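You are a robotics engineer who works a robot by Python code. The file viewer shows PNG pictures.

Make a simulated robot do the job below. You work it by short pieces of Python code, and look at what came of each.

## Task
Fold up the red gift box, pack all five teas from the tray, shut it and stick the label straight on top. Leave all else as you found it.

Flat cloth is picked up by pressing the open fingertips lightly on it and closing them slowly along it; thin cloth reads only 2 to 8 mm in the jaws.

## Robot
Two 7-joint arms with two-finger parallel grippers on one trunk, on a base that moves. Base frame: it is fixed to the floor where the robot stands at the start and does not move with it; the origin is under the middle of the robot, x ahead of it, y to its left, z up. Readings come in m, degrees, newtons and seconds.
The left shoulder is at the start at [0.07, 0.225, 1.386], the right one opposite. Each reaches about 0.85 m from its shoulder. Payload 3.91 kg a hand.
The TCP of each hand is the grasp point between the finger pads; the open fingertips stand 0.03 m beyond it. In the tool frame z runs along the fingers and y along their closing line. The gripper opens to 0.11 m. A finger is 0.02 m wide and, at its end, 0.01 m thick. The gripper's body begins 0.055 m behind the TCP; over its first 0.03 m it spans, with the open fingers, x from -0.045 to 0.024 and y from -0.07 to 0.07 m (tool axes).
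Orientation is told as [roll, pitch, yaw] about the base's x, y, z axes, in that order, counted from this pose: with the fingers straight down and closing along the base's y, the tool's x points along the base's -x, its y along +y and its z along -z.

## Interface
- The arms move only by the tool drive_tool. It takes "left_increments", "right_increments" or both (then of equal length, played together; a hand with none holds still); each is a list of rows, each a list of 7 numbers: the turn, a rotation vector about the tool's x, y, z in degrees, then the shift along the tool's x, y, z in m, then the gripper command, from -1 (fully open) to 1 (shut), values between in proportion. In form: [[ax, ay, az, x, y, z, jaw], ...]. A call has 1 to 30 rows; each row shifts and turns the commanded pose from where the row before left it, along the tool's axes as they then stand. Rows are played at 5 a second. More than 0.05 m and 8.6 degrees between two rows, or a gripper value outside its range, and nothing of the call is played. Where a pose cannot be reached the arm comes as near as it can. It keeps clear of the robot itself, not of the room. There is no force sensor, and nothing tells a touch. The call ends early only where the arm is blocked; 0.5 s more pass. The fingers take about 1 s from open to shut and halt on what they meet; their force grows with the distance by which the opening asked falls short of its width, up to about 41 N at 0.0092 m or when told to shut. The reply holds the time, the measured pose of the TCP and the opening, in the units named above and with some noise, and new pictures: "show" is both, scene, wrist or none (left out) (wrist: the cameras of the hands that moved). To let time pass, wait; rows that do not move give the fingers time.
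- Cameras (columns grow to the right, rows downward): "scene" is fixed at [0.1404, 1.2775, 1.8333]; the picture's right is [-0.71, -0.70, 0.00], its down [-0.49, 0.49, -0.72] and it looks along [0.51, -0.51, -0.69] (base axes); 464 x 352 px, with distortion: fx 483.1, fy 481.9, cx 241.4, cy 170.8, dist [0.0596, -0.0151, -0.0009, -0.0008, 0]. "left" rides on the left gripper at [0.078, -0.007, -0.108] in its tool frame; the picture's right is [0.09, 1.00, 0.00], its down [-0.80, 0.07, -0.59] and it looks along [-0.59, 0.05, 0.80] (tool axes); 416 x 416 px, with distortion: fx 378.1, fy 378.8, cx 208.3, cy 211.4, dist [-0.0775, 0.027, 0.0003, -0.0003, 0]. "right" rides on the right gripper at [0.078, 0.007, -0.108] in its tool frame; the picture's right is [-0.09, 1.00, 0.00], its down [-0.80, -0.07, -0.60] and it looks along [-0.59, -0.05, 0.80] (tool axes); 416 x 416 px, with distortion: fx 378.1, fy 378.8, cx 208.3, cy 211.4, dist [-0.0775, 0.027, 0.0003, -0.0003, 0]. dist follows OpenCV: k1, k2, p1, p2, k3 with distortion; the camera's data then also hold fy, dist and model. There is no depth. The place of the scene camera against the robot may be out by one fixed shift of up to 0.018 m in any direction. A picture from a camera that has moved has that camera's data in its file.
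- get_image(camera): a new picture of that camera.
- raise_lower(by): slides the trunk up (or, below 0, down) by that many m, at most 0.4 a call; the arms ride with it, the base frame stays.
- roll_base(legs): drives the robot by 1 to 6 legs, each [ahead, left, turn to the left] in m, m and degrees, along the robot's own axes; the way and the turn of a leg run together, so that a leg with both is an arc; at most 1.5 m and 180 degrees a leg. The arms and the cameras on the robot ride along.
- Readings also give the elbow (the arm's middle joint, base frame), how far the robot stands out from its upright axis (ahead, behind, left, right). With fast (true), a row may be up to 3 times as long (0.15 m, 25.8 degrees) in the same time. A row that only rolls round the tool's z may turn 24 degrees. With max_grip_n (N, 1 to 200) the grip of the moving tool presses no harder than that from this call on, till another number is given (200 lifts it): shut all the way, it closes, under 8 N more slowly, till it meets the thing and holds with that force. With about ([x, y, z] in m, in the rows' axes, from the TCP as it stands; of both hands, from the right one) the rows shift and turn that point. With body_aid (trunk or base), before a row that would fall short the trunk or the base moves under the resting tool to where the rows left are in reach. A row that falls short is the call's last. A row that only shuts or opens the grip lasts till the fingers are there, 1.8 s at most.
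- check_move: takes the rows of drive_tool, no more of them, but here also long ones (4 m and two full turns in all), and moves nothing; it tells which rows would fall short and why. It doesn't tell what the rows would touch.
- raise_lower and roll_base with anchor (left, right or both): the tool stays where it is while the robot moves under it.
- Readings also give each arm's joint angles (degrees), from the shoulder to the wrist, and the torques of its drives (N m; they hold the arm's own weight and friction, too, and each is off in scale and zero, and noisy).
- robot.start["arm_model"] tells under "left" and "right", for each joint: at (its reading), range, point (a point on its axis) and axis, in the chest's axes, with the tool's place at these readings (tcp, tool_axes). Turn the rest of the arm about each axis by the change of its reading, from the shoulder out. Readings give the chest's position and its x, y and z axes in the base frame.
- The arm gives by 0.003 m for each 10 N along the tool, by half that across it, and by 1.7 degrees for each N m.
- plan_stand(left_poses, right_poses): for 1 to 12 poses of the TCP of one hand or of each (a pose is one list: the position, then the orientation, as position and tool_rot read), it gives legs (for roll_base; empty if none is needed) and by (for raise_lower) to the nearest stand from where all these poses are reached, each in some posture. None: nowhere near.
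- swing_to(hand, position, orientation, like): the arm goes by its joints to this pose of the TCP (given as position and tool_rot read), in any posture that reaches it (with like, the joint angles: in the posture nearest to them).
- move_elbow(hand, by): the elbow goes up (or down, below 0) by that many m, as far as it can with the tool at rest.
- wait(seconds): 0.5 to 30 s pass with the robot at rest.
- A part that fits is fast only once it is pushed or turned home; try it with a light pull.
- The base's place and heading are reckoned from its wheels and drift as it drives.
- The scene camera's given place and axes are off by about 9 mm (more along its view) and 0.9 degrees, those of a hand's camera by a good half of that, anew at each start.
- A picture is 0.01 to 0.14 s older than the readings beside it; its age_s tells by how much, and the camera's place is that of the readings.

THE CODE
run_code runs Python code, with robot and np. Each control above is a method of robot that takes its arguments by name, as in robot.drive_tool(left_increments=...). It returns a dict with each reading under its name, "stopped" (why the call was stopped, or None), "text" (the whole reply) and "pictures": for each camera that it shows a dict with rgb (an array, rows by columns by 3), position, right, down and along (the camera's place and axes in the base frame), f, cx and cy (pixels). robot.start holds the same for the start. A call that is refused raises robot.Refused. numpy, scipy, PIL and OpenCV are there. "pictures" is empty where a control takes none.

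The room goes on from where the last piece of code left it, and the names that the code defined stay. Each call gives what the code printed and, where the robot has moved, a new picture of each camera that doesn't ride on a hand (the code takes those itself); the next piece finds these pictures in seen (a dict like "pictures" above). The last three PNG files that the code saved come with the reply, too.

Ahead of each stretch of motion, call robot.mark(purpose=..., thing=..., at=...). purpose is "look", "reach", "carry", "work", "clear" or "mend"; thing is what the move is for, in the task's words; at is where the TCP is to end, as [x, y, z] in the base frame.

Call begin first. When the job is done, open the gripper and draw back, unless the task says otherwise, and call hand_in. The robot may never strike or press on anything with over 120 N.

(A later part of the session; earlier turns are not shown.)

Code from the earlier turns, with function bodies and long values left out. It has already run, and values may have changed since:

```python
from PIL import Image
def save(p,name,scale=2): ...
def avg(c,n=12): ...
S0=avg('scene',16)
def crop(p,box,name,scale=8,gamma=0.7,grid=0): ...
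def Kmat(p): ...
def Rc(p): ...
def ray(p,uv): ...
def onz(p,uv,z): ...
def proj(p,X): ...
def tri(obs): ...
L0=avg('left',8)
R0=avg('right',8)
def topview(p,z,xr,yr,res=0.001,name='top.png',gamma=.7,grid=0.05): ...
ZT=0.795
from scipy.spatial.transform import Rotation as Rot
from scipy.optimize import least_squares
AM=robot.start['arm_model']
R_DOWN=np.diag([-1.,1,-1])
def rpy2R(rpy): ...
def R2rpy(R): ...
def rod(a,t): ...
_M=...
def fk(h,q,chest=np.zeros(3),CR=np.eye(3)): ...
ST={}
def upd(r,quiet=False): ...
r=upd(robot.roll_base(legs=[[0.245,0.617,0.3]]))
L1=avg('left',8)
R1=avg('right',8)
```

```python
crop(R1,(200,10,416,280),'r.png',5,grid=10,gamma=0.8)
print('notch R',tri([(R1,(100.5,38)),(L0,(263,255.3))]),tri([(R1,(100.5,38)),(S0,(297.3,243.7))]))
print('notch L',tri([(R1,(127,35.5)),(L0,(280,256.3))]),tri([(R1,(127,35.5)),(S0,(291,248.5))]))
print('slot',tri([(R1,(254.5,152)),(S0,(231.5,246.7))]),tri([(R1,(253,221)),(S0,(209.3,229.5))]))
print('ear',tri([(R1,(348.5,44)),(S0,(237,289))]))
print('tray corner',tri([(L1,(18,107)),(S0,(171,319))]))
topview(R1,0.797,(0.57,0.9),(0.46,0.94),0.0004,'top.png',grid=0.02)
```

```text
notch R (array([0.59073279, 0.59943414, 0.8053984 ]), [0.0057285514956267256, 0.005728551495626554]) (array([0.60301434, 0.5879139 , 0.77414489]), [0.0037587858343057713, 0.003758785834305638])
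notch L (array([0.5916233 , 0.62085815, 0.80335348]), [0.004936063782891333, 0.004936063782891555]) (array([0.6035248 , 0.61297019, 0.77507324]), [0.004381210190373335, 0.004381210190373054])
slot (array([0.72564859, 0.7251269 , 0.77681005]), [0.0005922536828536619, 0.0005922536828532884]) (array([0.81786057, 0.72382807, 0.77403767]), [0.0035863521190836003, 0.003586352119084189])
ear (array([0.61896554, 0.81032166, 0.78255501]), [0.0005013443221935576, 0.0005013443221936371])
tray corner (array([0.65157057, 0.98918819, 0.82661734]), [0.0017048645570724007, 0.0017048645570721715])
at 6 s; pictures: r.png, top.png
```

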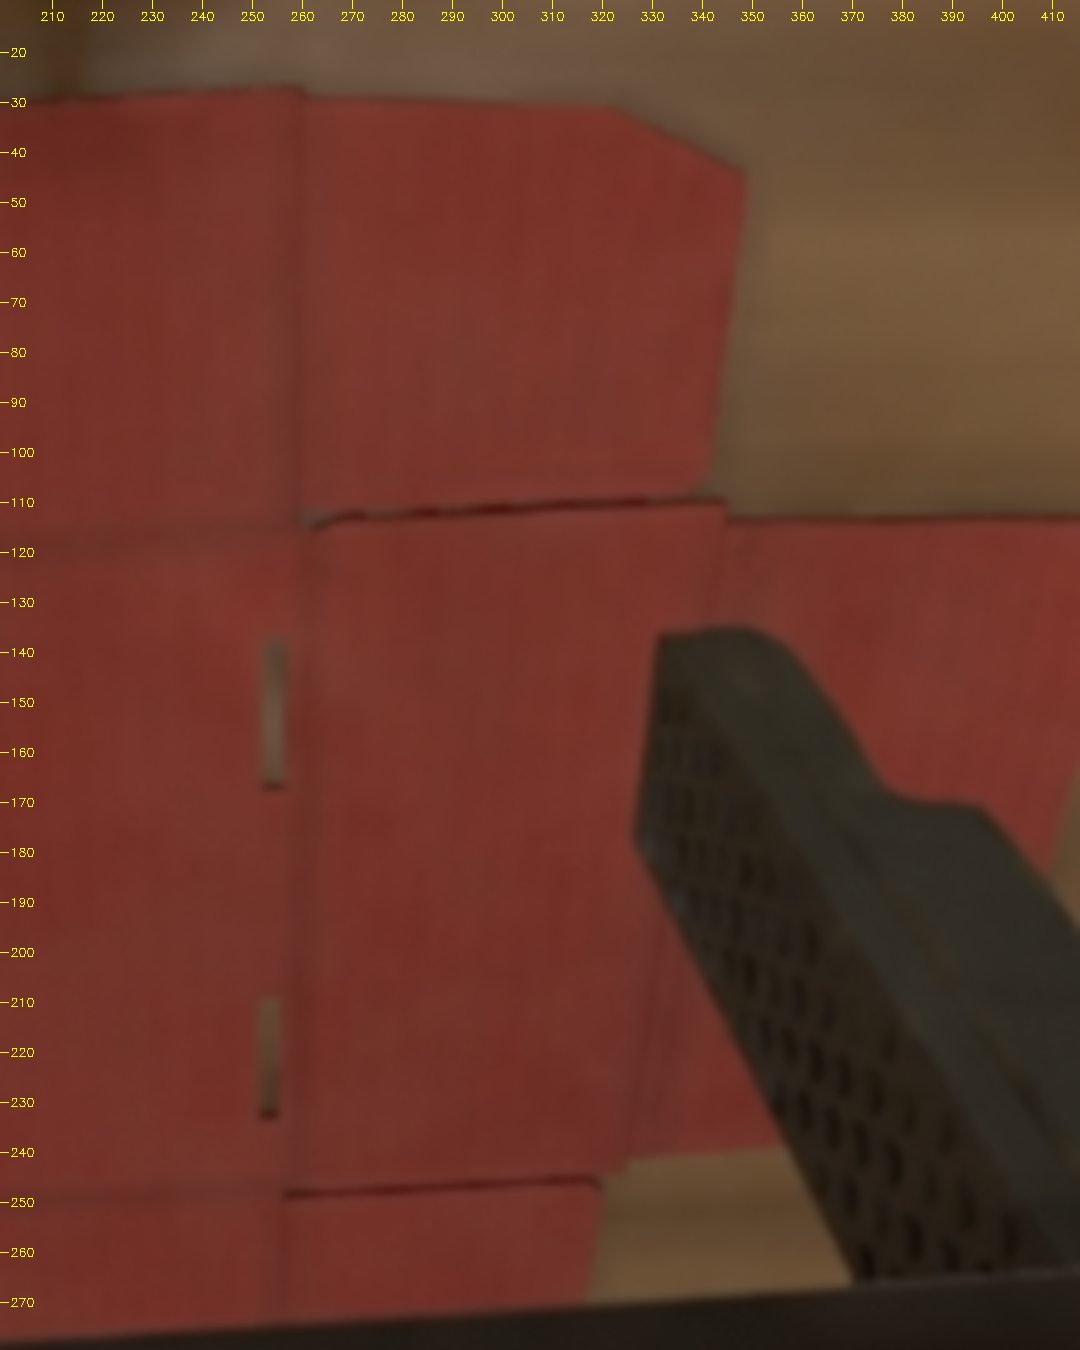

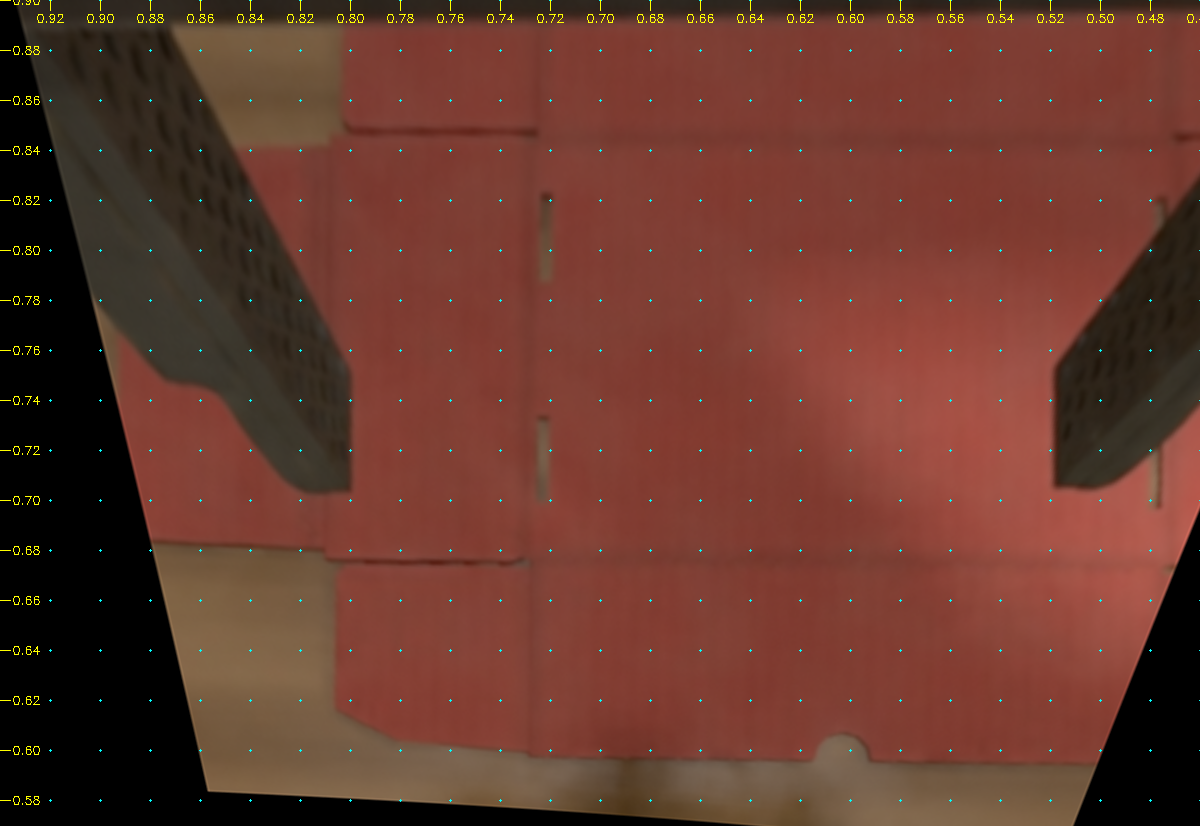

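```python
def pose(h,r=None):
    r=r or ST
    return np.array(r[h+'_position'],float),rpy2R(r[h+'_tool_rot'])
for h,p in(('left',L1),('right',R1)):
    t,R=pose(h)
    print(h,R.T@(p['position']-t),(R.T@Rc(p)).T.round(4))
    pts=np.array([[sx*.01,sy*.055,.03] for sy in(-1,1) for sx in(1,-1)])
    print(proj(p,pts@R.T+t).round(1))
def multi(items,name):
    ims=[]
    for p,box,s,g in items:
        crop(p,box,'_t.png',s,gamma=g,grid=10); ims.append(np.array(Image.open('_t.png')))
    H=max(i.shape[0] for i in ims)
    Image.fromarray(np.hstack([np.pad(i,((0,H-i.shape[0]),(0,6),(0,0))) for i in ims])).save(name)
multi([(L1,(20,110,100,200),8,.6),(L1,(310,130,390,220),8,.6)],'l.png')
multi([(R1,(10,135,90,225),8,.6),(R1,(310,115,390,205),8,.6)],'r.png')
S1=avg('scene',8)
crop(S1,(230,100,340,240),'s.png',8,gamma=0.45,grid=10)
```

```text
left [ 0.07842936 -0.0085545  -0.10953409] [[ 8.870e-02  9.961e-01 -7.000e-04]
 [-8.014e-01  7.100e-02 -5.939e-01]
 [-5.915e-01  5.330e-02  8.046e-01]]
[[ 77.9 133.4]
 [ 83.  176. ]
 [345.  155. ]
 [331.9 194.7]]
right [ 0.07869718  0.00624551 -0.10797388] [[-8.970e-02  9.960e-01 -6.000e-04]
 [-8.009e-01 -7.250e-02 -5.944e-01]
 [-5.920e-01 -5.290e-02  8.042e-01]]
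[[ 75.6 156.9]
 [ 88.7 196.7]
 [345.1 134.9]
 [339.6 177.6]]
at 6 s; pictures: _t.png, r.png, s.png
```

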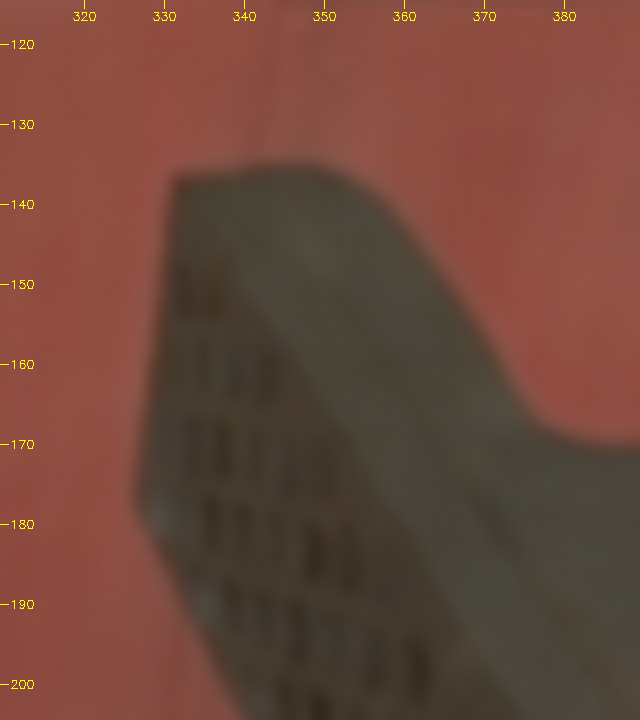

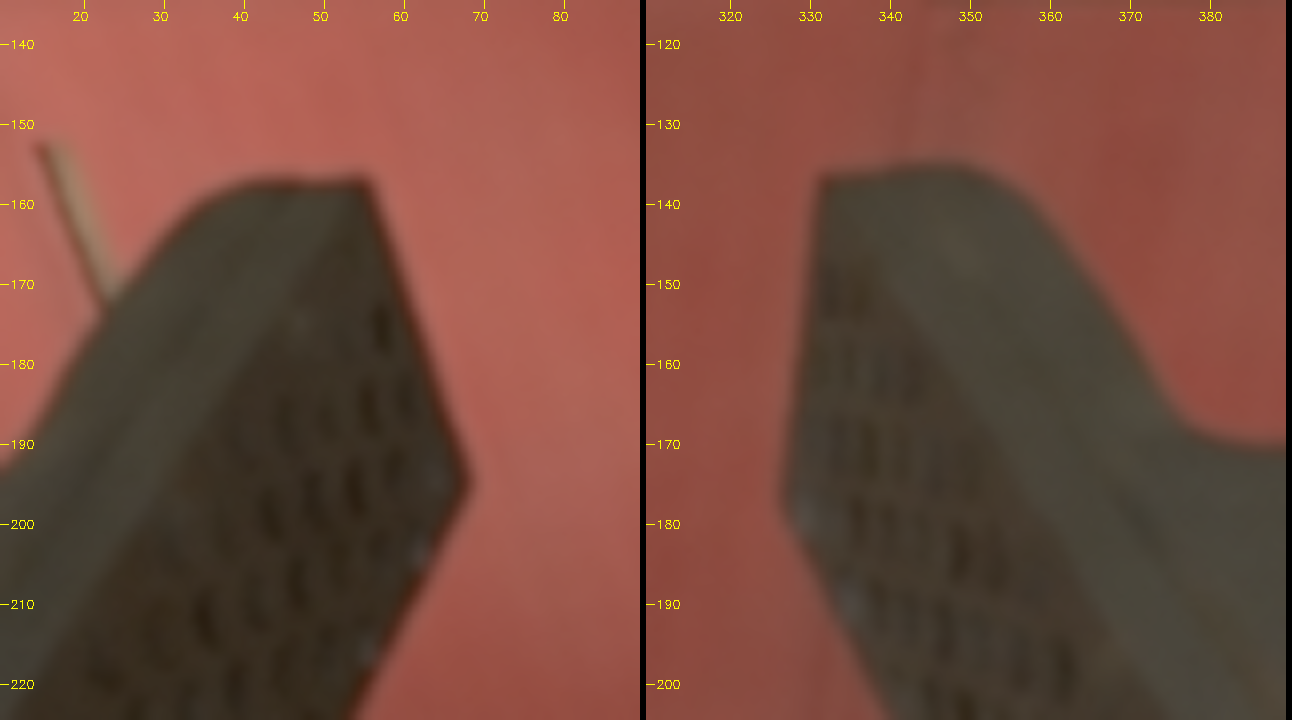

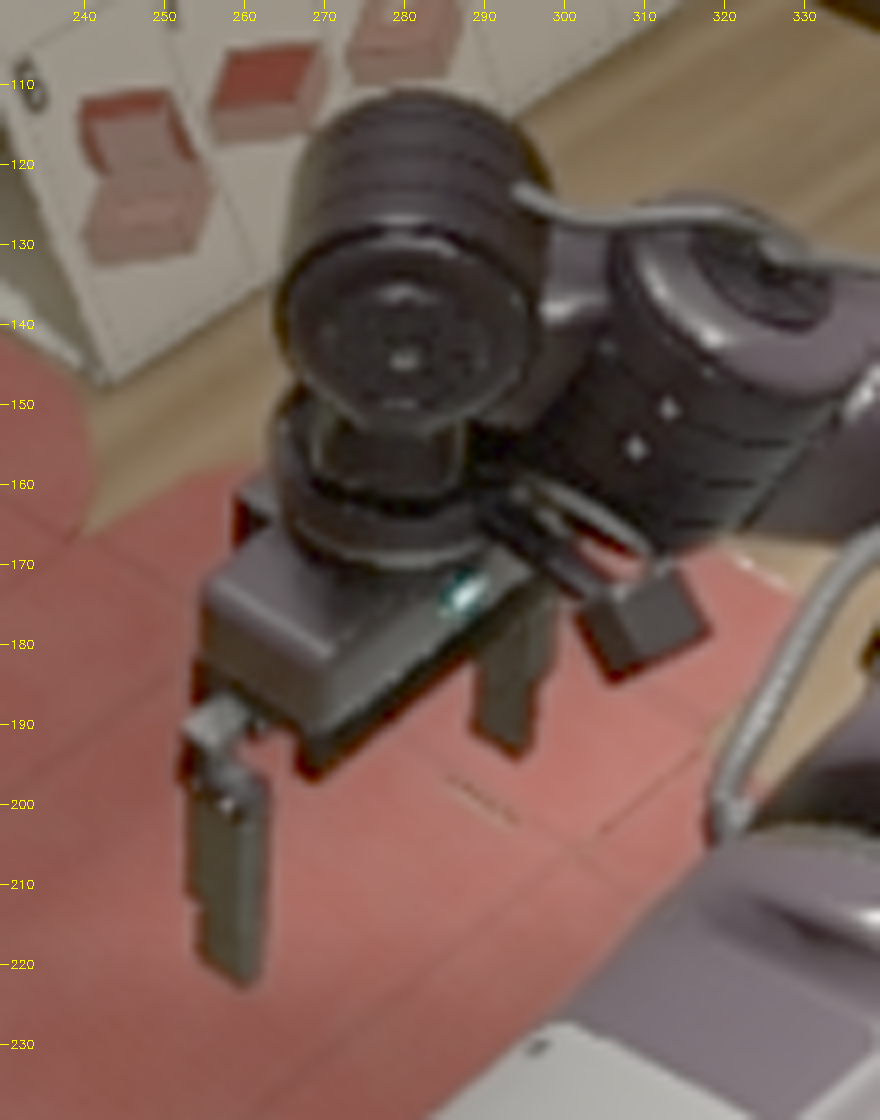

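```python
import time
ps=np.array([robot.get_image(camera='right')['pictures']['right']['position'] for i in range(10)]); print(ps.std(0),ps[:3])
print(robot.get_image(camera='right').keys())
CAL={'left':np.zeros(6),'right':np.zeros(6),'scene':np.zeros(6)}
def cal(p,c,v=None):
    v=CAL[c] if v is None else v
    p0=p.get('raw',p); q=dict(p); q['raw']={k:p0[k] for k in('position','right','down','along')}
    R=Rc(p0); q['position']=p0['position']+R@v[:3]; R2=R@Rot.from_rotvec(v[3:]).as_matrix()
    q['right'],q['down'],q['along']=R2.T; q['cam']=c
    return q
NOM={'left':(np.array([.0785,-.007,-.108]),np.array([[.0887,.9961,0],[-.8014,.0714,-.5939],[-.5915,.0527,.8046]])),
     'right':(np.array([.0785,.007,-.108]),np.array([[-.0887,.9961,0],[-.8014,-.0714,-.5939],[-.5915,-.0527,.8046]]))}
TIP={'left':[(73,127),(77.5,166),(340.5,150.5),(328.5,188)],'right':[(56,157),(68.8,195),(331,136.3),(326,177.5)]}
def tipres(h,v):
    p=dict(L1); p.pop('raw',None); p['position']=NOM[h][0]; p['right'],p['down'],p['along']=NOM[h][1]
    pts=np.array([[sx*.01,sy*.055,.03] for sy in(-1,1) for sx in(1,-1)])
    return (proj(cal(p,h,v),pts)-np.array(TIP[h])).ravel()
for h in('left','right'):
    s=least_squares(lambda v:np.r_[tipres(h,v)/1.0,v[:3]/.003,v[3:]/np.radians(.35)],np.zeros(6)); CAL[h]=s.x
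    print(h,s.x[:3].round(4),np.degrees(s.x[3:]).round(2),tipres(h,s.x).round(1))
def jac(h,q,chest,CR):
    m=_M[h];R=np.eye(3);t=np.zeros(3);pts=[];ax=[]
    for i in range(7):
        pts.append(R@m['pt'][i]+t);ax.append(R@m['ax'][i])
        Ri=rod(m['ax'][i],np.radians(q[i]-m['at'][i]))
        t=t+R@(m['pt'][i]-Ri@m['pt'][i]);R=R@Ri
    p=CR@(R@m['tcp']+t)+chest;pts=np.array(pts)@CR.T+chest;ax=np.array(ax)@CR.T
    return p,CR@R@m['R'],np.vstack([np.cross(ax,p-pts).T,ax.T]),pts
def ik(h,p,R,q0,chest=None,CR=None,it=60,center=0.0):
    chest=np.array(ST['chest position']) if chest is None else chest
    CR=np.array(ST['chest axes']).T if CR is None else CR
    q=np.array(q0,float);rg=_M[h]['rg'];mid=rg.mean(1);half=(rg[:,1]-rg[:,0])/2
    for i in range(it):
        pp,RR,J,pts=jac(h,q,chest,CR)
        e=np.r_[p-pp,0.3*Rot.from_matrix(R@RR.T).as_rotvec()];J=J.copy();J[3:]*=.3
        if np.linalg.norm(e)<2e-4 and (center==0 or i>it*.7): break
        Jp=J.T@np.linalg.inv(J@J.T+1e-4*np.eye(6));dq=Jp@e
        if center and i<it*.7:
            g=-((q-mid)/half)**5*center; dq+=(np.eye(7)-Jp@J)@g
        dq=np.degrees(dq);dq*=min(1,15/max(np.abs(dq).max(),1e-9))
        q=np.clip(q+dq,rg[:,0]+1,rg[:,1]-1)
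    return q,np.linalg.norm(e),pts
def margin(h,q):
    rg=_M[h]['rg'];return float(np.min(np.minimum(q-rg[:,0],rg[:,1]-q)))
def iks(h,p,R,dz=0,n=10,seed=0):
    rs=np.random.RandomState(seed);rg=_M[h]['rg'];out=[]
    for i in range(n):
        q0=rg[:,0]+(rg[:,1]-rg[:,0])*(.2+.6*rs.rand(7))
        q,e,pts=ik(h,np.array(p),R,q0,np.array(ST['chest position'])+[0,0,dz],center=.3)
        if e<1e-3 and not any(np.abs(q-o[0]).max()<15 for o in out): out.append((q,margin(h,q),pts[3]))
    return sorted(out,key=lambda o:-o[1])
for dz in(0,-.12):
  for h,p,rpy in(('left',[.645,.69,.83],[0,0,-90]),('left',[.87,.77,.83],[0,0,-90]),('left',[.76,.85,.83],[0,0,0]),('right',[.76,.53,.83],[0,0,90]),('right',[.76,.38,.83],[0,0,0])):
    print(dz,h,p,rpy)
    for q,m,el in iks(h,p,rpy2R(rpy),dz)[:3]: print('   ',q.round(),round(m),el.round(2))
```

```text
[1.11022302e-16 0.00000000e+00 0.00000000e+00] [[0.5341 0.6901 1.1411]
 [0.5341 0.6901 1.1411]
 [0.5341 0.6901 1.1411]]
dict_keys(['stopped', 'text', 'taken', 'pictures'])
left [ 0.0006  0.003  -0.0008] [-0.23  0.03 -0.36] [-0.1 -1.6  0.6  2.5  0.4 -1.5 -0.8  1. ]
right [ 0.0054 -0.0007  0.0033] [-0.11  0.32 -0.26] [-0.3 -1.1  1.2  1.6 -0.3 -1.4 -0.3  1.1]
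0 left [0.645, 0.69, 0.83] [0, 0, -90]
    [  8.   6. -27.  78. -50. -78. -15.] 29 [0.37 0.87 1.09]
    [  4.   4. -24.  81. -35. -81. -32.] 27 [0.35 0.86 1.09]
    [ 14.   9. -33.  75. -62. -73.   1.] 22 [0.4  0.89 1.1 ]
0 left [0.87, 0.77, 0.83] [0, 0, -90]
0 left [0.76, 0.85, 0.83] [0, 0, 0]
    [ 24.  12. -11.  56. -51. -70.  54.] 33 [0.44 0.91 1.12]
    [ 17.   4.  -2.  62. -25. -79.  24.] 27 [0.42 0.87 1.11]
    [ 55.  27. -85.  51. -61. -17. 108.] 23 [0.54 0.97 1.23]
0 right [0.76, 0.53, 0.83] [0, 0, 90]
    [ 31.   6. -30.  50. -54. -66. -14.] 29 [0.49 0.38 1.14]
    [ 23.   1. -19.  57. -34. -76. -39.] 24 [0.45 0.4  1.12]
    [ 19.  -2. -16.  60. -16. -78. -57.] 21 [0.43 0.42 1.11]
0 right [0.76, 0.38, 0.83] [0, 0, 0]
    [ 21.  13.  -7.  58. -52. -71.  53.] 32 [0.44 0.33 1.12]
    [ 15.   4.   2.  65. -21. -79.  18.] 27 [0.41 0.37 1.1 ]
    [ 54.  31. -84.  54. -61. -16. 108.] 23 [0.54 0.26 1.23]
-0.12 left [0.645, 0.69, 0.83] [0, 0, -90]
    [  78.   23. -108.   96.  -69.  -14.   72.] 15 [0.58 0.95 1.2 ]
    [   1.    3.  -31.  103.   14. -102.  -74.] 13 [0.33 0.85 0.97]
    [  -2.   -4.  -19.  102.  -21. -102.  -52.] 13 [0.32 0.82 0.97]
-0.12 left [0.87, 0.77, 0.83] [0, 0, -90]
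    [ 46.  -1.  -7.  39. -45. -83. -41.] 22 [0.54 0.84 1.07]
    [ 56.   3. -21.  26. -62. -69. -21.] 22 [0.57 0.86 1.11]
    [  78.   -2. -122.   22.  -65.   24.   32.] 19 [0.6  0.82 1.19]
-0.12 left [0.76, 0.85, 0.83] [0, 0, 0]
    [  14.   -0.    0.   85.   -2. -100.    1.] 15 [0.4  0.85 0.98]
    [  15.    1.   -4.   85.   14. -100.  -11.] 15 [0.4  0.85 0.98]
    [  16.   -3.    9.   83.  -31. -100.   23.] 15 [0.41 0.83 0.98]
-0.12 right [0.76, 0.53, 0.83] [0, 0, 90]
    [ 16.  -5. -14.  82.  -4. -99. -70.] 16 [0.42 0.43 0.98]
    [ 17.  -7.  -6.  80. -31. -99. -50.] 16 [0.42 0.44 0.99]
    [  75.   20. -100.   71.  -71.   -8.   51.] 13 [0.6  0.32 1.19]
-0.12 right [0.76, 0.38, 0.83] [0, 0, 0]
    [  13.    0.    4.   87.   -3. -100.   -0.] 15 [0.4  0.39 0.98]
    [  13.    2.   -1.   87.   14. -100.  -12.] 15 [0.4  0.39 0.98]
    [  15.   -2.   12.   85.  -30. -101.   20.] 14 [0.41 0.41 0.98]
at 6 s; pictures: none, as the robot has not moved
```

```python
R1c=cal(R1,'right')
pts={'notchR':(100.5,38),'notchL':(127,35.5),'fwallL':(260,27),'earknee':(323,31),'eartip':(348.7,44),'sideFrontOut':(344.5,109.8),'slot1a':(254.5,137),'slot1b':(254.2,167),'slot2a':(253.5,209),'slot2b':(253.2,232.8),'bearFrontOut':(319.5,245.3),'bearFrontIn':(256.5,248.5),'cornerFL':(260,114.5),'cornerFR':(4,132),'cornerBR':(55,258),'slotR1a':(15.5,153),'slotR2b':(51,243)}
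for z in(0.797,0.802):
    print(z)
    for k,v in pts.items(): print('  ',k,onz(R1c,v,z).round(4))
from scipy.spatial.transform import Slerp
CMD={};JAW={'left':-1.,'right':-1.}
def sync(h): CMD[h]=pose(h)
sync('left');sync('right')
def w2j(w): return float(np.clip(1-2*w/0.11,-1,1))
def rows_from(h,poses):
    p0,R0=CMD[h];rows=[]
    for p,R,j in poses:
        rows.append(list(np.degrees(Rot.from_matrix(R0.T@R).as_rotvec()))+list(R0.T@(np.array(p)-p0))+[float(j)])
        p0,R0=np.array(p,float),R
    return [[float(x) for x in r] for r in rows]
def line(a,b,n=None,step=0.04,astep=7.5,ease=False):
    (p0,R0,j0),(p1,R1_,j1)=a,b
    p0=np.array(p0,float);p1=np.array(p1,float)
    rv=Rot.from_matrix(R0.T@R1_).as_rotvec()
    if n is None: n=max(1,int(np.ceil(max(np.linalg.norm(p1-p0)/step,np.degrees(np.linalg.norm(rv))/astep))))
    out=[]
    for i in range(1,n+1):
        s=i/n
        out.append((p0+(p1-p0)*s,R0@Rot.from_rotvec(rv*s).as_matrix(),j0+(j1-j0)*s))
    return out
def cur(h): return (CMD[h][0].copy(),CMD[h][1].copy(),JAW[h])
def path(h,wps,start=None):
    a=start or cur(h);out=[]
    for w in wps:
        kw=w[3] if len(w)>3 else {}
        b=(w[0],w[1],w[2]);out+=line(a,b,**kw);a=b
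    return out
def play(left=None,right=None,quiet=False,**kw):
    T={h:list(t) for h,t in(('left',left),('right',right)) if t}
    n=max(len(t) for t in T.values())
    for h in T: T[h]+=[T[h][-1]]*(n-len(T[h]))
    nch=int(np.ceil(n/30));sz=int(np.ceil(n/nch))
    for i in range(0,n,sz):
        args={h+'_increments':rows_from(h,T[h][i:i+sz]) for h in T}
        r=robot.drive_tool(**args,**kw);upd(r,True)
        for h in T:
            p,R,j=T[h][i:i+sz][-1];CMD[h]=(np.array(p,float),R);JAW[h]=j
        if r['stopped']: print('STOPPED',r['stopped']);print(r['text'][:600]);break
    if not quiet: rep(list(T))
    return r
def rep(hs=('left','right')):
    for h in hs:
        p,R=pose(h)
        print('t%.1f'%ST['clock'],h,p,ST[h+'_tool_rot'],'w',ST[h+'_gripper_width'],'err mm',((p-CMD[h][0])*1e3).round(1),'deg',np.degrees(Rot.from_matrix(R@CMD[h][1].T).as_rotvec()).round(1),'q',np.round(ST[h+'_joint angles']).astype(int).tolist())
def chk(left=None,right=None):
    args={h+'_increments':rows_from(h,t) for h,t in(('left',left),('right',right)) if t}
    r=robot.check_move(**args);print(r['text'][:900]);return r
def simq(h,poses,q0=None,dz=0):
    q=np.array(q0 if q0 is not None else ST[h+'_joint angles'],float);out=[]
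    for p,R,j in poses:
        q,e,pts=ik(h,np.array(p),R,q,np.array(ST['chest position'])+[0,0,dz],it=20,center=.05);out.append((q,e,pts))
    return out
for dz in(-.08,):
  for h,p,rpy in(('left',[.645,.67,.90],[0,0,-90]),('left',[.645,.67,.83],[0,0,-90]),('left',[.76,.67,.87],[0,0,-90]),('left',[.87,.77,.83],[0,0,-90]),('right',[.78,.54,.83],[0,0,0]),('right',[.76,.54,.92],[0,0,0])):
    print(dz,h,p,rpy)
    for q,m,el in iks(h,p,rpy2R(rpy),dz)[:4]: print('   ',q.round(),round(m),el.round(2))
```

```text
0.797
   notchR [0.5984 0.5994 0.797 ]
   notchL [0.5983 0.6224 0.797 ]
   fwallL [0.5993 0.7347 0.797 ]
   earknee [0.6053 0.788  0.797 ]
   eartip [0.617  0.8113 0.797 ]
   sideFrontOut [0.6768 0.8156 0.797 ]
   slot1a [0.6999 0.7301 0.797 ]
   slot1b [0.7338 0.7298 0.797 ]
   slot2a [0.7876 0.7293 0.797 ]
   slot2b [0.8221 0.7291 0.797 ]
   bearFrontOut [0.8474 0.8096 0.797 ]
   bearFrontIn [0.8471 0.7332 0.797 ]
   cornerFL [0.6769 0.7352 0.797 ]
   cornerFR [0.6763 0.4832 0.797 ]
   cornerBR [0.8468 0.4824 0.797 ]
   slotR1a [0.6999 0.4864 0.797 ]
   slotR2b [0.822  0.4853 0.797 ]
0.802
   notchR [0.5975 0.6008 0.802 ]
   notchL [0.5974 0.6234 0.802 ]
   fwallL [0.5984 0.7341 0.802 ]
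   earknee [0.6043 0.7866 0.802 ]
   eartip [0.6158 0.8096 0.802 ]
   sideFrontOut [0.6748 0.8138 0.802 ]
   slot1a [0.6975 0.7295 0.802 ]
   slot1b [0.7309 0.7293 0.802 ]
   slot2a [0.7839 0.7288 0.802 ]
   slot2b [0.8179 0.7286 0.802 ]
   bearFrontOut [0.8428 0.8079 0.802 ]
   bearFrontIn [0.8426 0.7326 0.802 ]
   cornerFL [0.6749 0.7347 0.802 ]
   cornerFR [0.6742 0.4863 0.802 ]
   cornerBR [0.8422 0.4855 0.802 ]
   slotR1a [0.6975 0.4895 0.802 ]
   slotR2b [0.8178 0.4883 0.802 ]
-0.08 left [0.645, 0.67, 0.9] [0, 0, -90]
    [  85.   19. -111.   98.  -68.   -8.   78.] 16 [0.6  0.93 1.27]
    [   0.   -4.  -25.  105.  -11. -107.  -56.] 8 [0.33 0.82 1.01]
    [   4.    2.  -34.  105.   13. -107.  -70.] 8 [0.34 0.85 1.01]
-0.08 left [0.645, 0.67, 0.83] [0, 0, -90]
    [  2.   1. -34.  95.  21. -96. -77.] 19 [0.33 0.84 1.01]
    [  0.  -4. -19.  93. -36. -96. -36.] 19 [0.33 0.82 1.01]
    [  68.   19. -103.   88.  -69.  -20.   66.] 15 [0.58 0.93 1.19]
-0.08 left [0.76, 0.67, 0.87] [0, 0, -90]
    [ 19.  -8. -21.  77.   2. -98. -70.] 15 [0.43 0.8  1.03]
    [ 21. -10. -12.  74. -36. -98. -41.] 13 [0.43 0.79 1.04]
    [ 74.  11. -99.  63. -73.  -9.  52.] 11 [0.59 0.89 1.22]
-0.08 left [0.87, 0.77, 0.83] [0, 0, -90]
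    [ 51.   1. -16.  26. -43. -71. -39.] 24 [0.55 0.85 1.13]
    [ 75. -11. 141.  22.  48.  39. 146.] 6 [0.59 0.8  1.21]
    [  74.   -6. -144.   19.  -50.   39.   47.] 3 [0.59 0.81 1.21]
-0.08 right [0.78, 0.54, 0.83] [0, 0, 0]
    [ 26.  -4.  -9.  64. -48. -89.  59.] 19 [0.46 0.42 1.04]
    [ 20.  -6. -15.  70.  -5. -91.  21.] 17 [0.44 0.43 1.03]
    [ 20.  -6. -18.  70.  15. -91.   5.] 17 [0.44 0.44 1.03]
    [ 66.  14. -90.  55. -71. -15. 130.] 13 [0.59 0.35 1.19]
-0.08 right [0.76, 0.54, 0.92] [0, 0, 0]
    [  82.   20. -101.   76.  -75.   -4.  147.] 9 [0.6  0.32 1.26]
    [  18.   -8.  -12.   87.  -12. -106.   26.] 9 [0.42 0.44 1.03]
    [  19.   -3.  -21.   87.   13. -107.    9.] 8 [0.43 0.42 1.03]
at 6 s; pictures: none, as the robot has not moved
```

```python
RD=rpy2R([0,0,0])
robot.mark(purpose='reach',thing='red gift box (floor, to slide and hold it)',at=[0.775,0.58,0.83])
T=path('right',[([0.70,0.625,0.925],RD,-1,dict(step=.035))])
T2=path('right',[([0.775,0.58,0.848],RD,-1,dict(step=.03))],start=T[-1])
chk(right=T+T2)
play(right=T)
def snap(c,n=6):
    p=cal(avg(c,n),c); p['st']=dict(ST); return p
R2=snap('right')
crop(R2,(0,0,416,300),'r.png',3,grid=20)
```

```text
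every row is in reach
t7.7 right [0.698  0.626  0.9265] [-0.3, 0.0, 0.0] w 0.1099 err mm [-2.   1.   1.5] deg [-0.3  0.  -0. ] q [11, -5, -32, 84, 11, -96, 23]
at 8 s; pictures: scene, r.png
```

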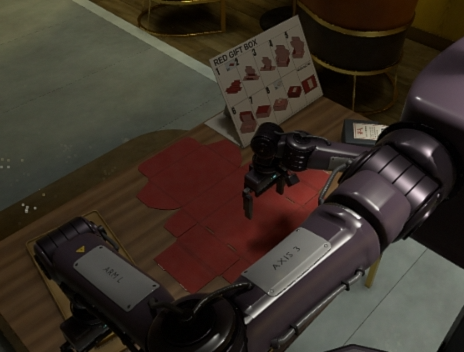

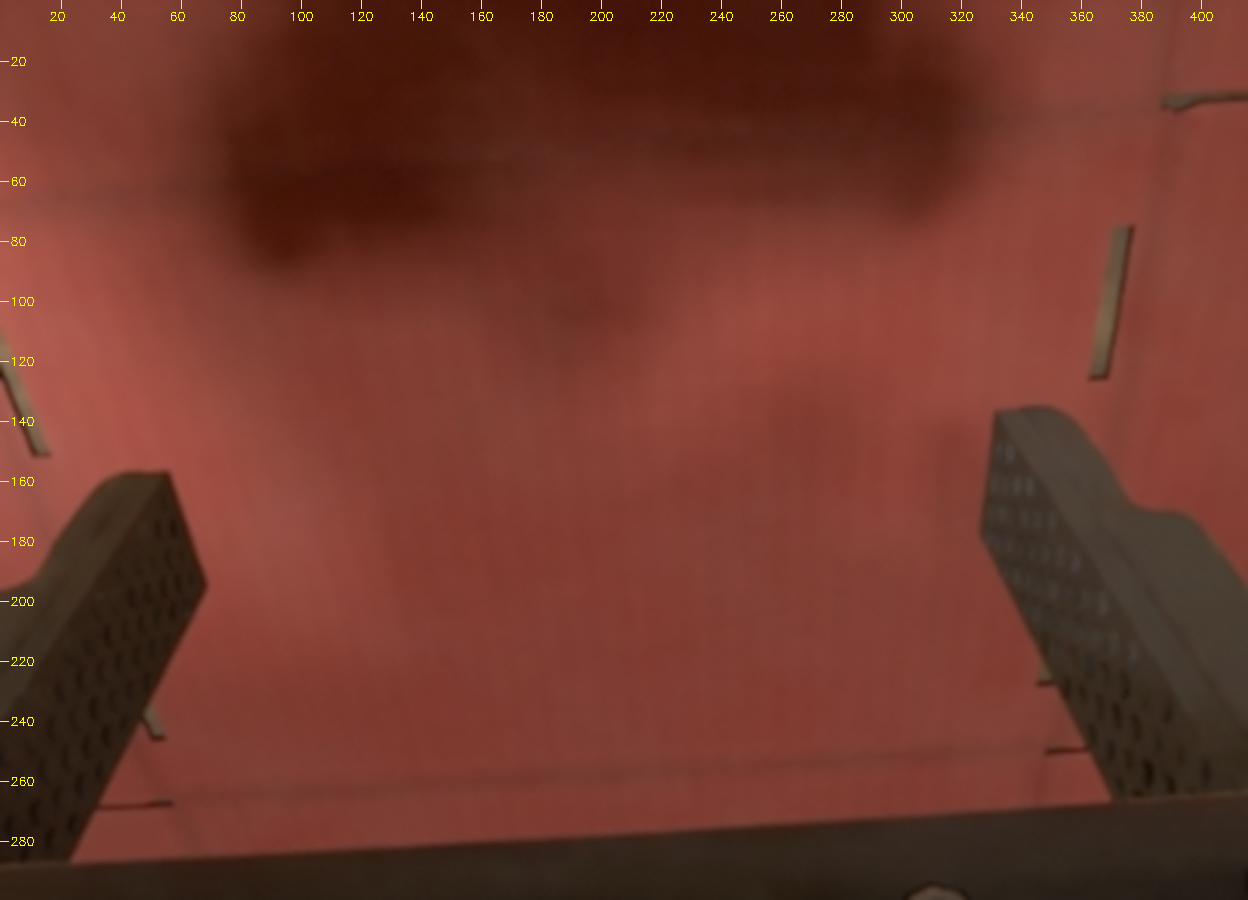

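```python
for a,b in(((254.5,137),(374,75)),((254.2,167),(365.5,125.8)),((51,243),(52,246)),((256.5,248.5),(348,250.3)),((55,258),(57,267.3)),((260,114.5),(386.5,34))):
    X,e=tri([(R1c,a),(R2,b)]);print(X.round(4),np.round(e,4))
print(ST['chest position'],ST['robot x, y, heading'],ST['right_joint torques'])
```

```text
[0.6942 0.729  0.8107] [0.0009 0.0009]
[0.7258 0.7285 0.812 ] [0.0006 0.0006]
[0.9875 0.3648 0.6011] [0.001 0.001]
[0.8309 0.7313 0.8142] [0.0004 0.0004]
[0.8683 0.4693 0.7741] [0.0014 0.0014]
[0.673  0.7342 0.8072] [0.0003 0.0003]
[0.2464, 0.6238, 1.3855] [0.2448, 0.6202, 0.9] [9.88, -4.71, 0.8, 8.13, 0.0, -0.16, 0.06]
at 8 s; pictures: none, as the robot has not moved
```

```python
A=[(254.5,137),(254.2,167),(51,243),(256.5,248.5),(55,258),(260,114.5)];B=[(374,75),(365.5,125.8),(52,246),(348,250.3),(57,267.3),(386.5,34)]
for z in(.797,.802,.807,.812):
    d=(onz(R1c,A,z)-onz(R2,B,z))[:,:2];print(z,(d.mean(0)*1e3).round(1),(d.std(0)*1e3).round(2))
sync('right')
play(right=path('right',[([0.775,0.58,0.85],RD,-1,dict(step=.03)),([0.775,0.58,0.843],RD,-1,dict(n=1))]))
print(ST['right_joint torques'])
for i in range(6):
    p=CMD['right'][0]-[0,0,.003]
    play(right=[(p,RD,-1)]);print(ST['right_joint torques'])
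    if pose('right')[0][2]-p[2]>0.0025: break
```

```text
0.797 [ 0.3 -4.4] [0.5  0.87]
0.802 [ 0.  -3.4] [0.33 0.7 ]
0.807 [-0.3 -2.4] [0.64 1.21]
0.812 [-0.6 -1.4] [1.07 1.91]
t9.4 right [0.7746 0.5795 0.8422] [0.4, 0.1, 0.0] w 0.1099 err mm [-0.4 -0.5 -0.8] deg [ 0.4  0.1 -0. ] q [23, -8, -19, 56, -1, -79, 22]
[13.2, -3.53, 0.07, 7.97, 0.07, 0.01, 0.04]
t9.9 right [0.7762 0.5782 0.8385] [0.3, 0.1, -0.1] w 0.1099 err mm [ 1.2 -1.8 -1.5] deg [ 0.3  0.1 -0.1] q [23, -8, -19, 55, -1, -79, 22]
[13.85, -4.65, 0.71, 7.38, -0.04, -0.03, 0.03]
t10.6 right [0.7757 0.5792 0.8363] [0.3, 0.1, -0.1] w 0.1099 err mm [ 0.7 -0.8 -0.7] deg [ 0.3  0.1 -0.1] q [23, -8, -19, 54, -1, -78, 22]
[13.19, -3.9, 0.69, 7.36, -0.15, -0.01, 0.0]
t11.0 right [0.7747 0.5793 0.8333] [0.1, 0.2, -0.1] w 0.1099 err mm [-0.3 -0.7 -0.7] deg [ 0.1  0.2 -0.1] q [23, -8, -19, 53, -1, -78, 22]
[13.39, -4.6, 0.63, 7.05, -0.07, 0.35, 0.01]
t11.5 right [0.7748 0.5794 0.8331] [0.0, 0.1, -0.1] w 0.1099 err mm [-0.2 -0.6  2.1] deg [ 0.   0.1 -0.1] q [24, -8, -19, 52, -1, -77, 22]
[11.88, -3.93, 0.61, 5.61, -0.13, 0.6, -0.01]
t12.0 right [0.7751 0.5796 0.8331] [0.0, 0.1, -0.2] w 0.1098 err mm [ 0.1 -0.4  5.1] deg [ 0.   0.1 -0.2] q [24, -9, -19, 52, -1, -77, 22]
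[9.91, -3.46, 0.99, 3.65, -0.1, 1.09, -0.06]
at 12 s; pictures: scene
```

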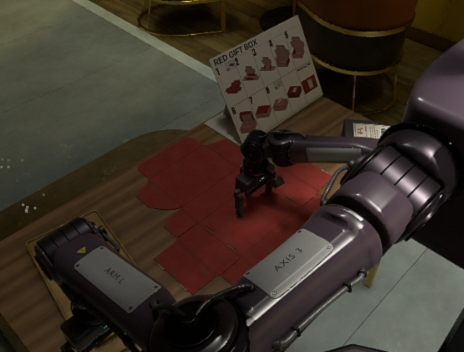

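```python
ZB=0.8031
R3=snap('right')
robot.mark(purpose='work',thing='red gift box (slide the blank to the table edge)',at=[0.70,0.58,0.833])
p=CMD['right'][0]
play(right=path('right',[(p+[-0.075,0,0],RD,-1,dict(n=6))]))
print(ST['right_joint torques'])
R4=snap('right');S2=snap('scene')
multi([(R3,(0,0,416,300),2,.7),(R4,(0,0,416,300),2,.7)],'r.png')
topview(S2,0.797,(0.45,1.2),(0.2,1.1),0.001,'top.png')
```

```text
t13.5 right [0.703  0.5808 0.8339] [0.0, -0.5, 0.1] w 0.1098 err mm [3.  0.8 5.9] deg [ 0.  -0.5  0.1] q [9, -4, -24, 72, 1, -82, 24]
[4.58, -2.79, -0.11, 3.0, 0.07, -0.7, 0.25]
at 14 s; pictures: scene, _t.png, r.png, top.png
```

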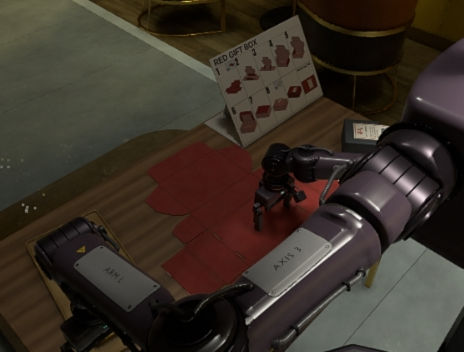

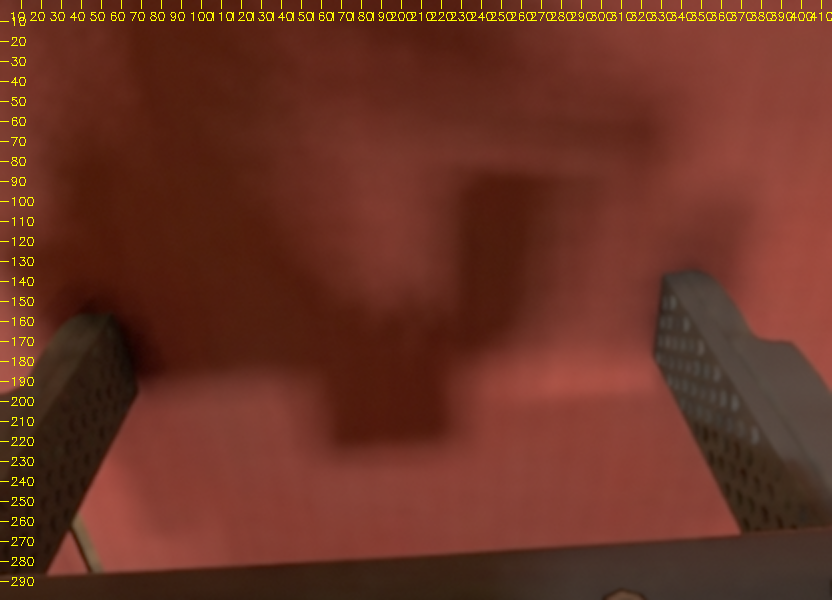

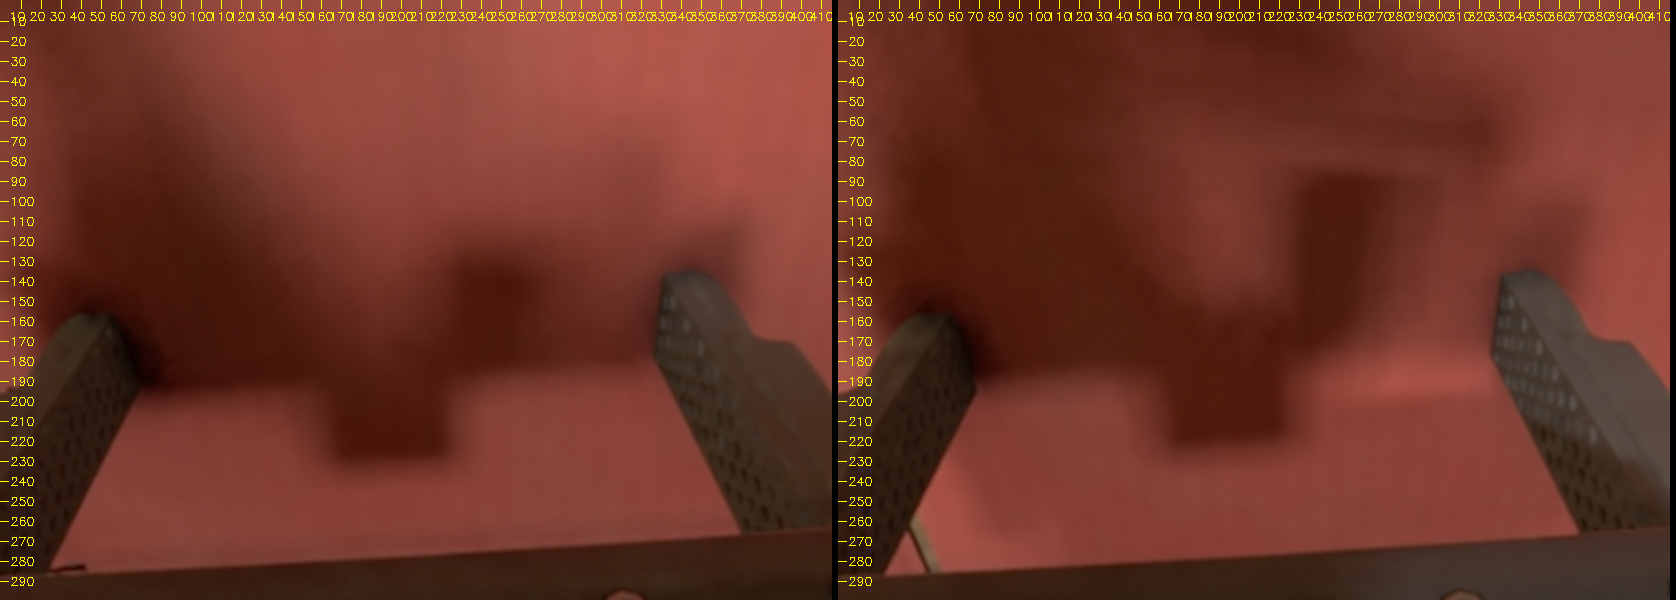

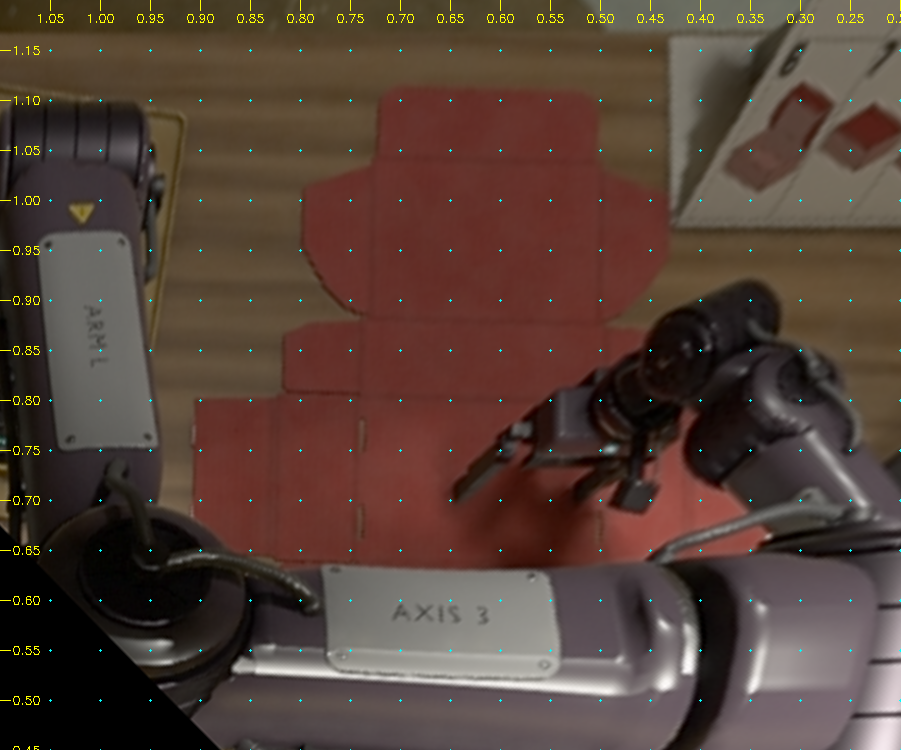

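```python
def Rx(a): return Rot.from_euler('x',a,degrees=True).as_matrix()
def Ry(a): return Rot.from_euler('y',a,degrees=True).as_matrix()
def Rz(a): return Rot.from_euler('z',a,degrees=True).as_matrix()
RA=Rz(-1.5)@Ry(-2.5)@rpy2R([0,0,-90])
print(RA.round(3),R2rpy(RA))
def jline(h,q1,n=10,q0=None):
    q0=np.array(ST[h+'_joint angles'] if q0 is None else q0)
    for s in np.linspace(0,1,n+1):
        p,R,pts=fk(h,q0+(np.array(q1)-q0)*s,np.array(ST['chest position']),np.array(ST['chest axes']).T)
        print(p.round(3),'z',R[:,2].round(2),'wrist',pts[5].round(2),'elbow',pts[3].round(2))
sol=iks('left',[.60,.73,.91],RA,n=14)
for q,m,el in sol: print(q.round(),round(m),el.round(2))
q,e,_=ik('left',np.array([.60,.73,.91]),RA,[5,5,-28,92,-20,-95,-45]);print(q,e);jline('left',q)
d=np.abs(S2['rgbf']-S0['rgbf']).mean(2);print('card diff',d[20:130,215:325].mean(),d[20:130,215:325].max())
```

```text
[[ 0.026  0.999  0.044]
 [ 1.    -0.026 -0.001]
 [-0.     0.044 -0.999]] [ 2.50000000e+00  1.27222187e-14 -9.15000000e+01]
[-12.   7. -24. 109.   3. -93. -71.] 22 [0.26 0.87 1.09]
[-11.   8. -28. 108.  20. -93. -82.] 22 [0.27 0.88 1.09]
[-12.   2. -15. 108. -31. -93. -47.] 22 [0.26 0.85 1.09]
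[ 62.  34. -99. 103. -69. -30.  63.] 15 [0.53 1.   1.26]
[-12.77058909   3.29116332 -16.5655285  108.19378245 -23.44636302
 -92.85644479 -52.09801409] 5.078127382321156e-06
[0.597 1.144 1.024] z [ 0. -0. -1.] wrist [0.6  1.14 1.21] elbow [0.32 1.15 1.37]
[0.624 1.096 0.98 ] z [ 0.08 -0.   -1.  ] wrist [0.61 1.1  1.17] elbow [0.33 1.14 1.33]
[0.647 1.044 0.945] z [ 0.16 -0.02 -0.99] wrist [0.62 1.05 1.13] elbow [0.34 1.13 1.29]
[0.663 0.991 0.92 ] z [ 0.24 -0.03 -0.97] wrist [0.62 1.   1.1 ] elbow [0.34 1.11 1.24]
[0.673 0.939 0.904] z [ 0.3  -0.03 -0.95] wrist [0.62 0.94 1.08] elbow [0.34 1.09 1.21]
[0.677 0.892 0.895] z [ 0.34 -0.02 -0.94] wrist [0.61 0.9  1.07] elbow [0.33 1.06 1.17]
[0.675 0.851 0.892] z [ 0.36 -0.   -0.93] wrist [0.61 0.85 1.07] elbow [0.32 1.02 1.14]
[0.666 0.815 0.892] z [ 0.33  0.02 -0.94] wrist [0.6  0.81 1.07] elbow [0.3  0.98 1.12]
[0.65  0.784 0.895] z [ 0.27  0.03 -0.96] wrist [0.6  0.78 1.08] elbow [0.29 0.94 1.1 ]
[0.628 0.756 0.901] z [ 0.18  0.03 -0.98] wrist [0.59 0.75 1.09] elbow [0.27 0.9  1.09]
[0.6  0.73 0.91] z [ 0.04 -0.   -1.  ] wrist [0.59 0.73 1.1 ] elbow [0.26 0.86 1.09]
card diff 1.8075092 30.326385
at 14 s; pictures: none, as the robot has not moved
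```

```python
robot.mark(purpose='reach',thing='red gift box (front wall edge)',at=[0.605,0.712,0.83])
play(right=[(CMD['right'][0]+[0.0028,0,-0.002],RD,-1)])
r=upd(robot.swing_to(hand='left',position=[.60,.725,.90],orientation=[float(x) for x in R2rpy(RA)],like=[-12,4,-18,106,-20,-92,-55]))
sync('left')
L2=snap('left');S3=snap('scene')
crop(L2,(0,0,416,300),'l.png',3,grid=20)
topview(S3,0.797,(0.45,1.2),(0.2,1.1),0.001,'top.png');
```

```text
t14.0 right [0.7032 0.5808 0.8338] [0.1, -0.3, 0.2] w 0.1098 err mm [0.4 0.8 7.8] deg [ 0.1 -0.3  0.2] q [9, -4, -24, 72, 1, -82, 24]
t 17.3 stopped None
  left [0.6001, 0.7247, 0.8994] [2.6, -0.2, -91.3] w 0.1098 q [-12.3, 4.7, -18.9, 106.6, -20.7, -91.0, -52.0]
  right [0.7033, 0.5808, 0.8338] [0.0, -0.1, 0.2] w 0.1098 q [9.7, -4.5, -24.1, 71.1, 1.0, -81.6, 24.3]
at 17 s; pictures: scene, l.png, top.png
```

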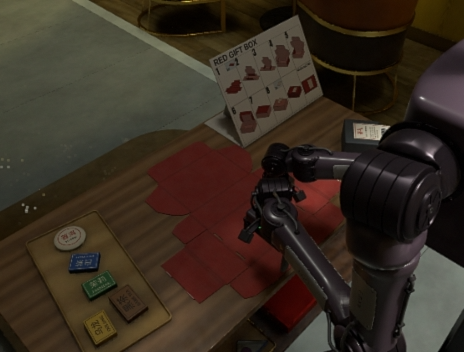

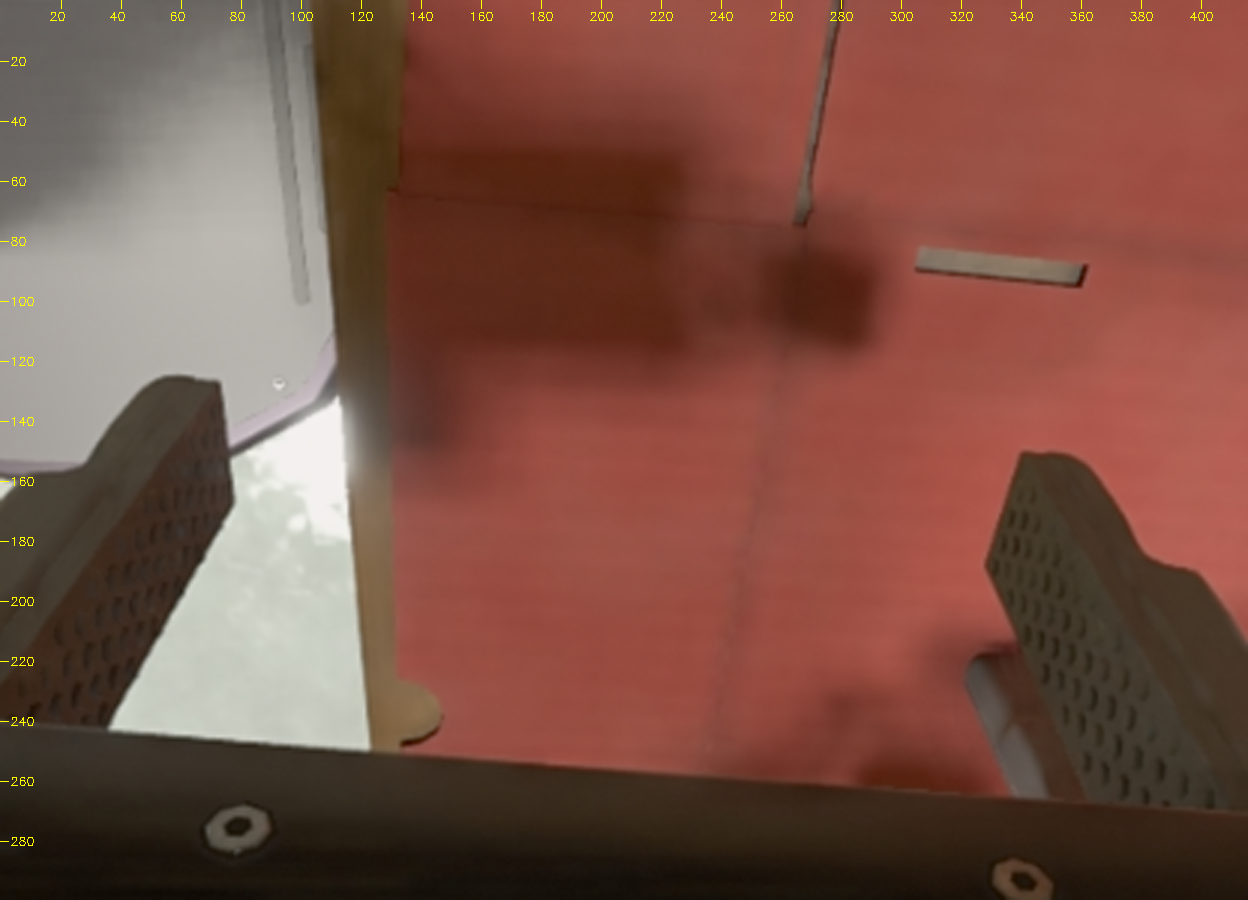

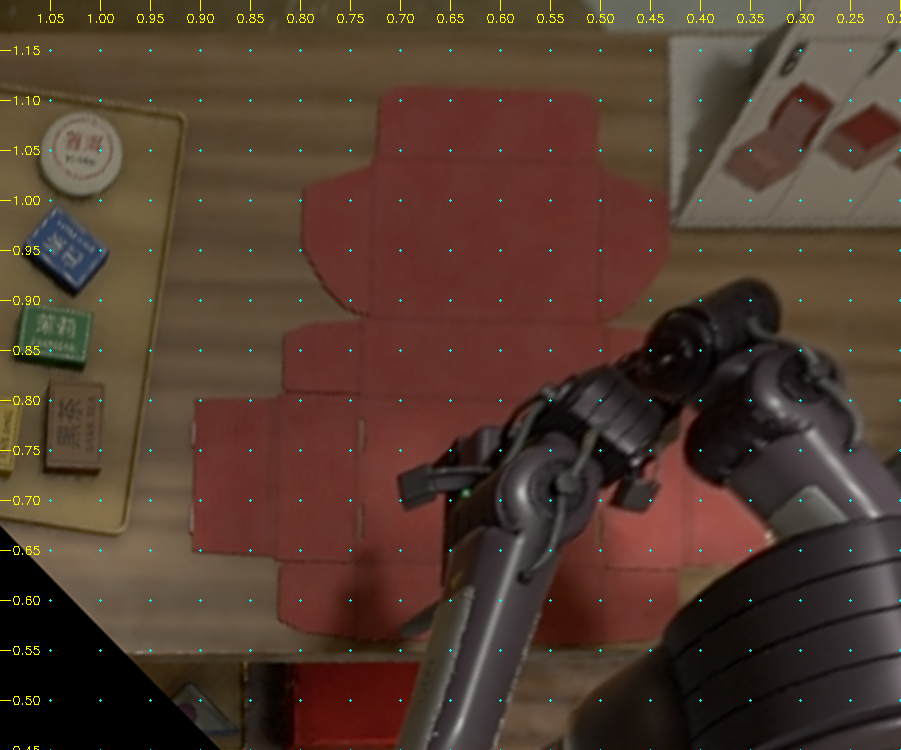

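```python
for k,v in {'edgeL':(128.5,63),'edge2':(130,170),'notchL':(132,226.5),'notchR':(133,247.5),'corner':(266,74.5),'crease2':(236,250),'crease1':(256,140),'slot a out':(306,82),'slot a in':(305,90),'slot b out':(362,87.5),'slot b in':(360,95.5),'tab1':(105,20),'tab2':(123,248)}.items():
    print(k,onz(L2,v,ZB).round(4))
print(proj(L2,[0.7033-.01,0.5808+.065,ZB]),proj(L2,[0.7033-.01,0.5808+.055,ZB]),proj(L2,[0.7033+.01,0.5808+.065,ZB]))
crop(L2,(250,50,380,110),'l.png',10,grid=10,gamma=1)
```

```text
edgeL [0.5607 0.7418 0.8031]
edge2 [0.5584 0.6756 0.8031]
notchL [0.5574 0.6295 0.8031]
notchR [0.5572 0.6095 0.8031]
corner [0.6354 0.7399 0.8031]
crease2 [0.6336 0.6096 0.8031]
crease1 [0.6355 0.7002 0.8031]
slot a out [0.6586 0.7373 0.8031]
slot a in [0.659  0.7328 0.8031]
slot b out [0.6919 0.7366 0.8031]
slot b in [0.6922 0.7319 0.8031]
tab1 [0.5499 0.7627 0.8031]
tab2 [0.5498 0.6088 0.8031]
[325.04454367 213.98995415] [321.54340529 224.9668736 ] [351.79630624 214.84530531]
at 17 s; pictures: l.png
```

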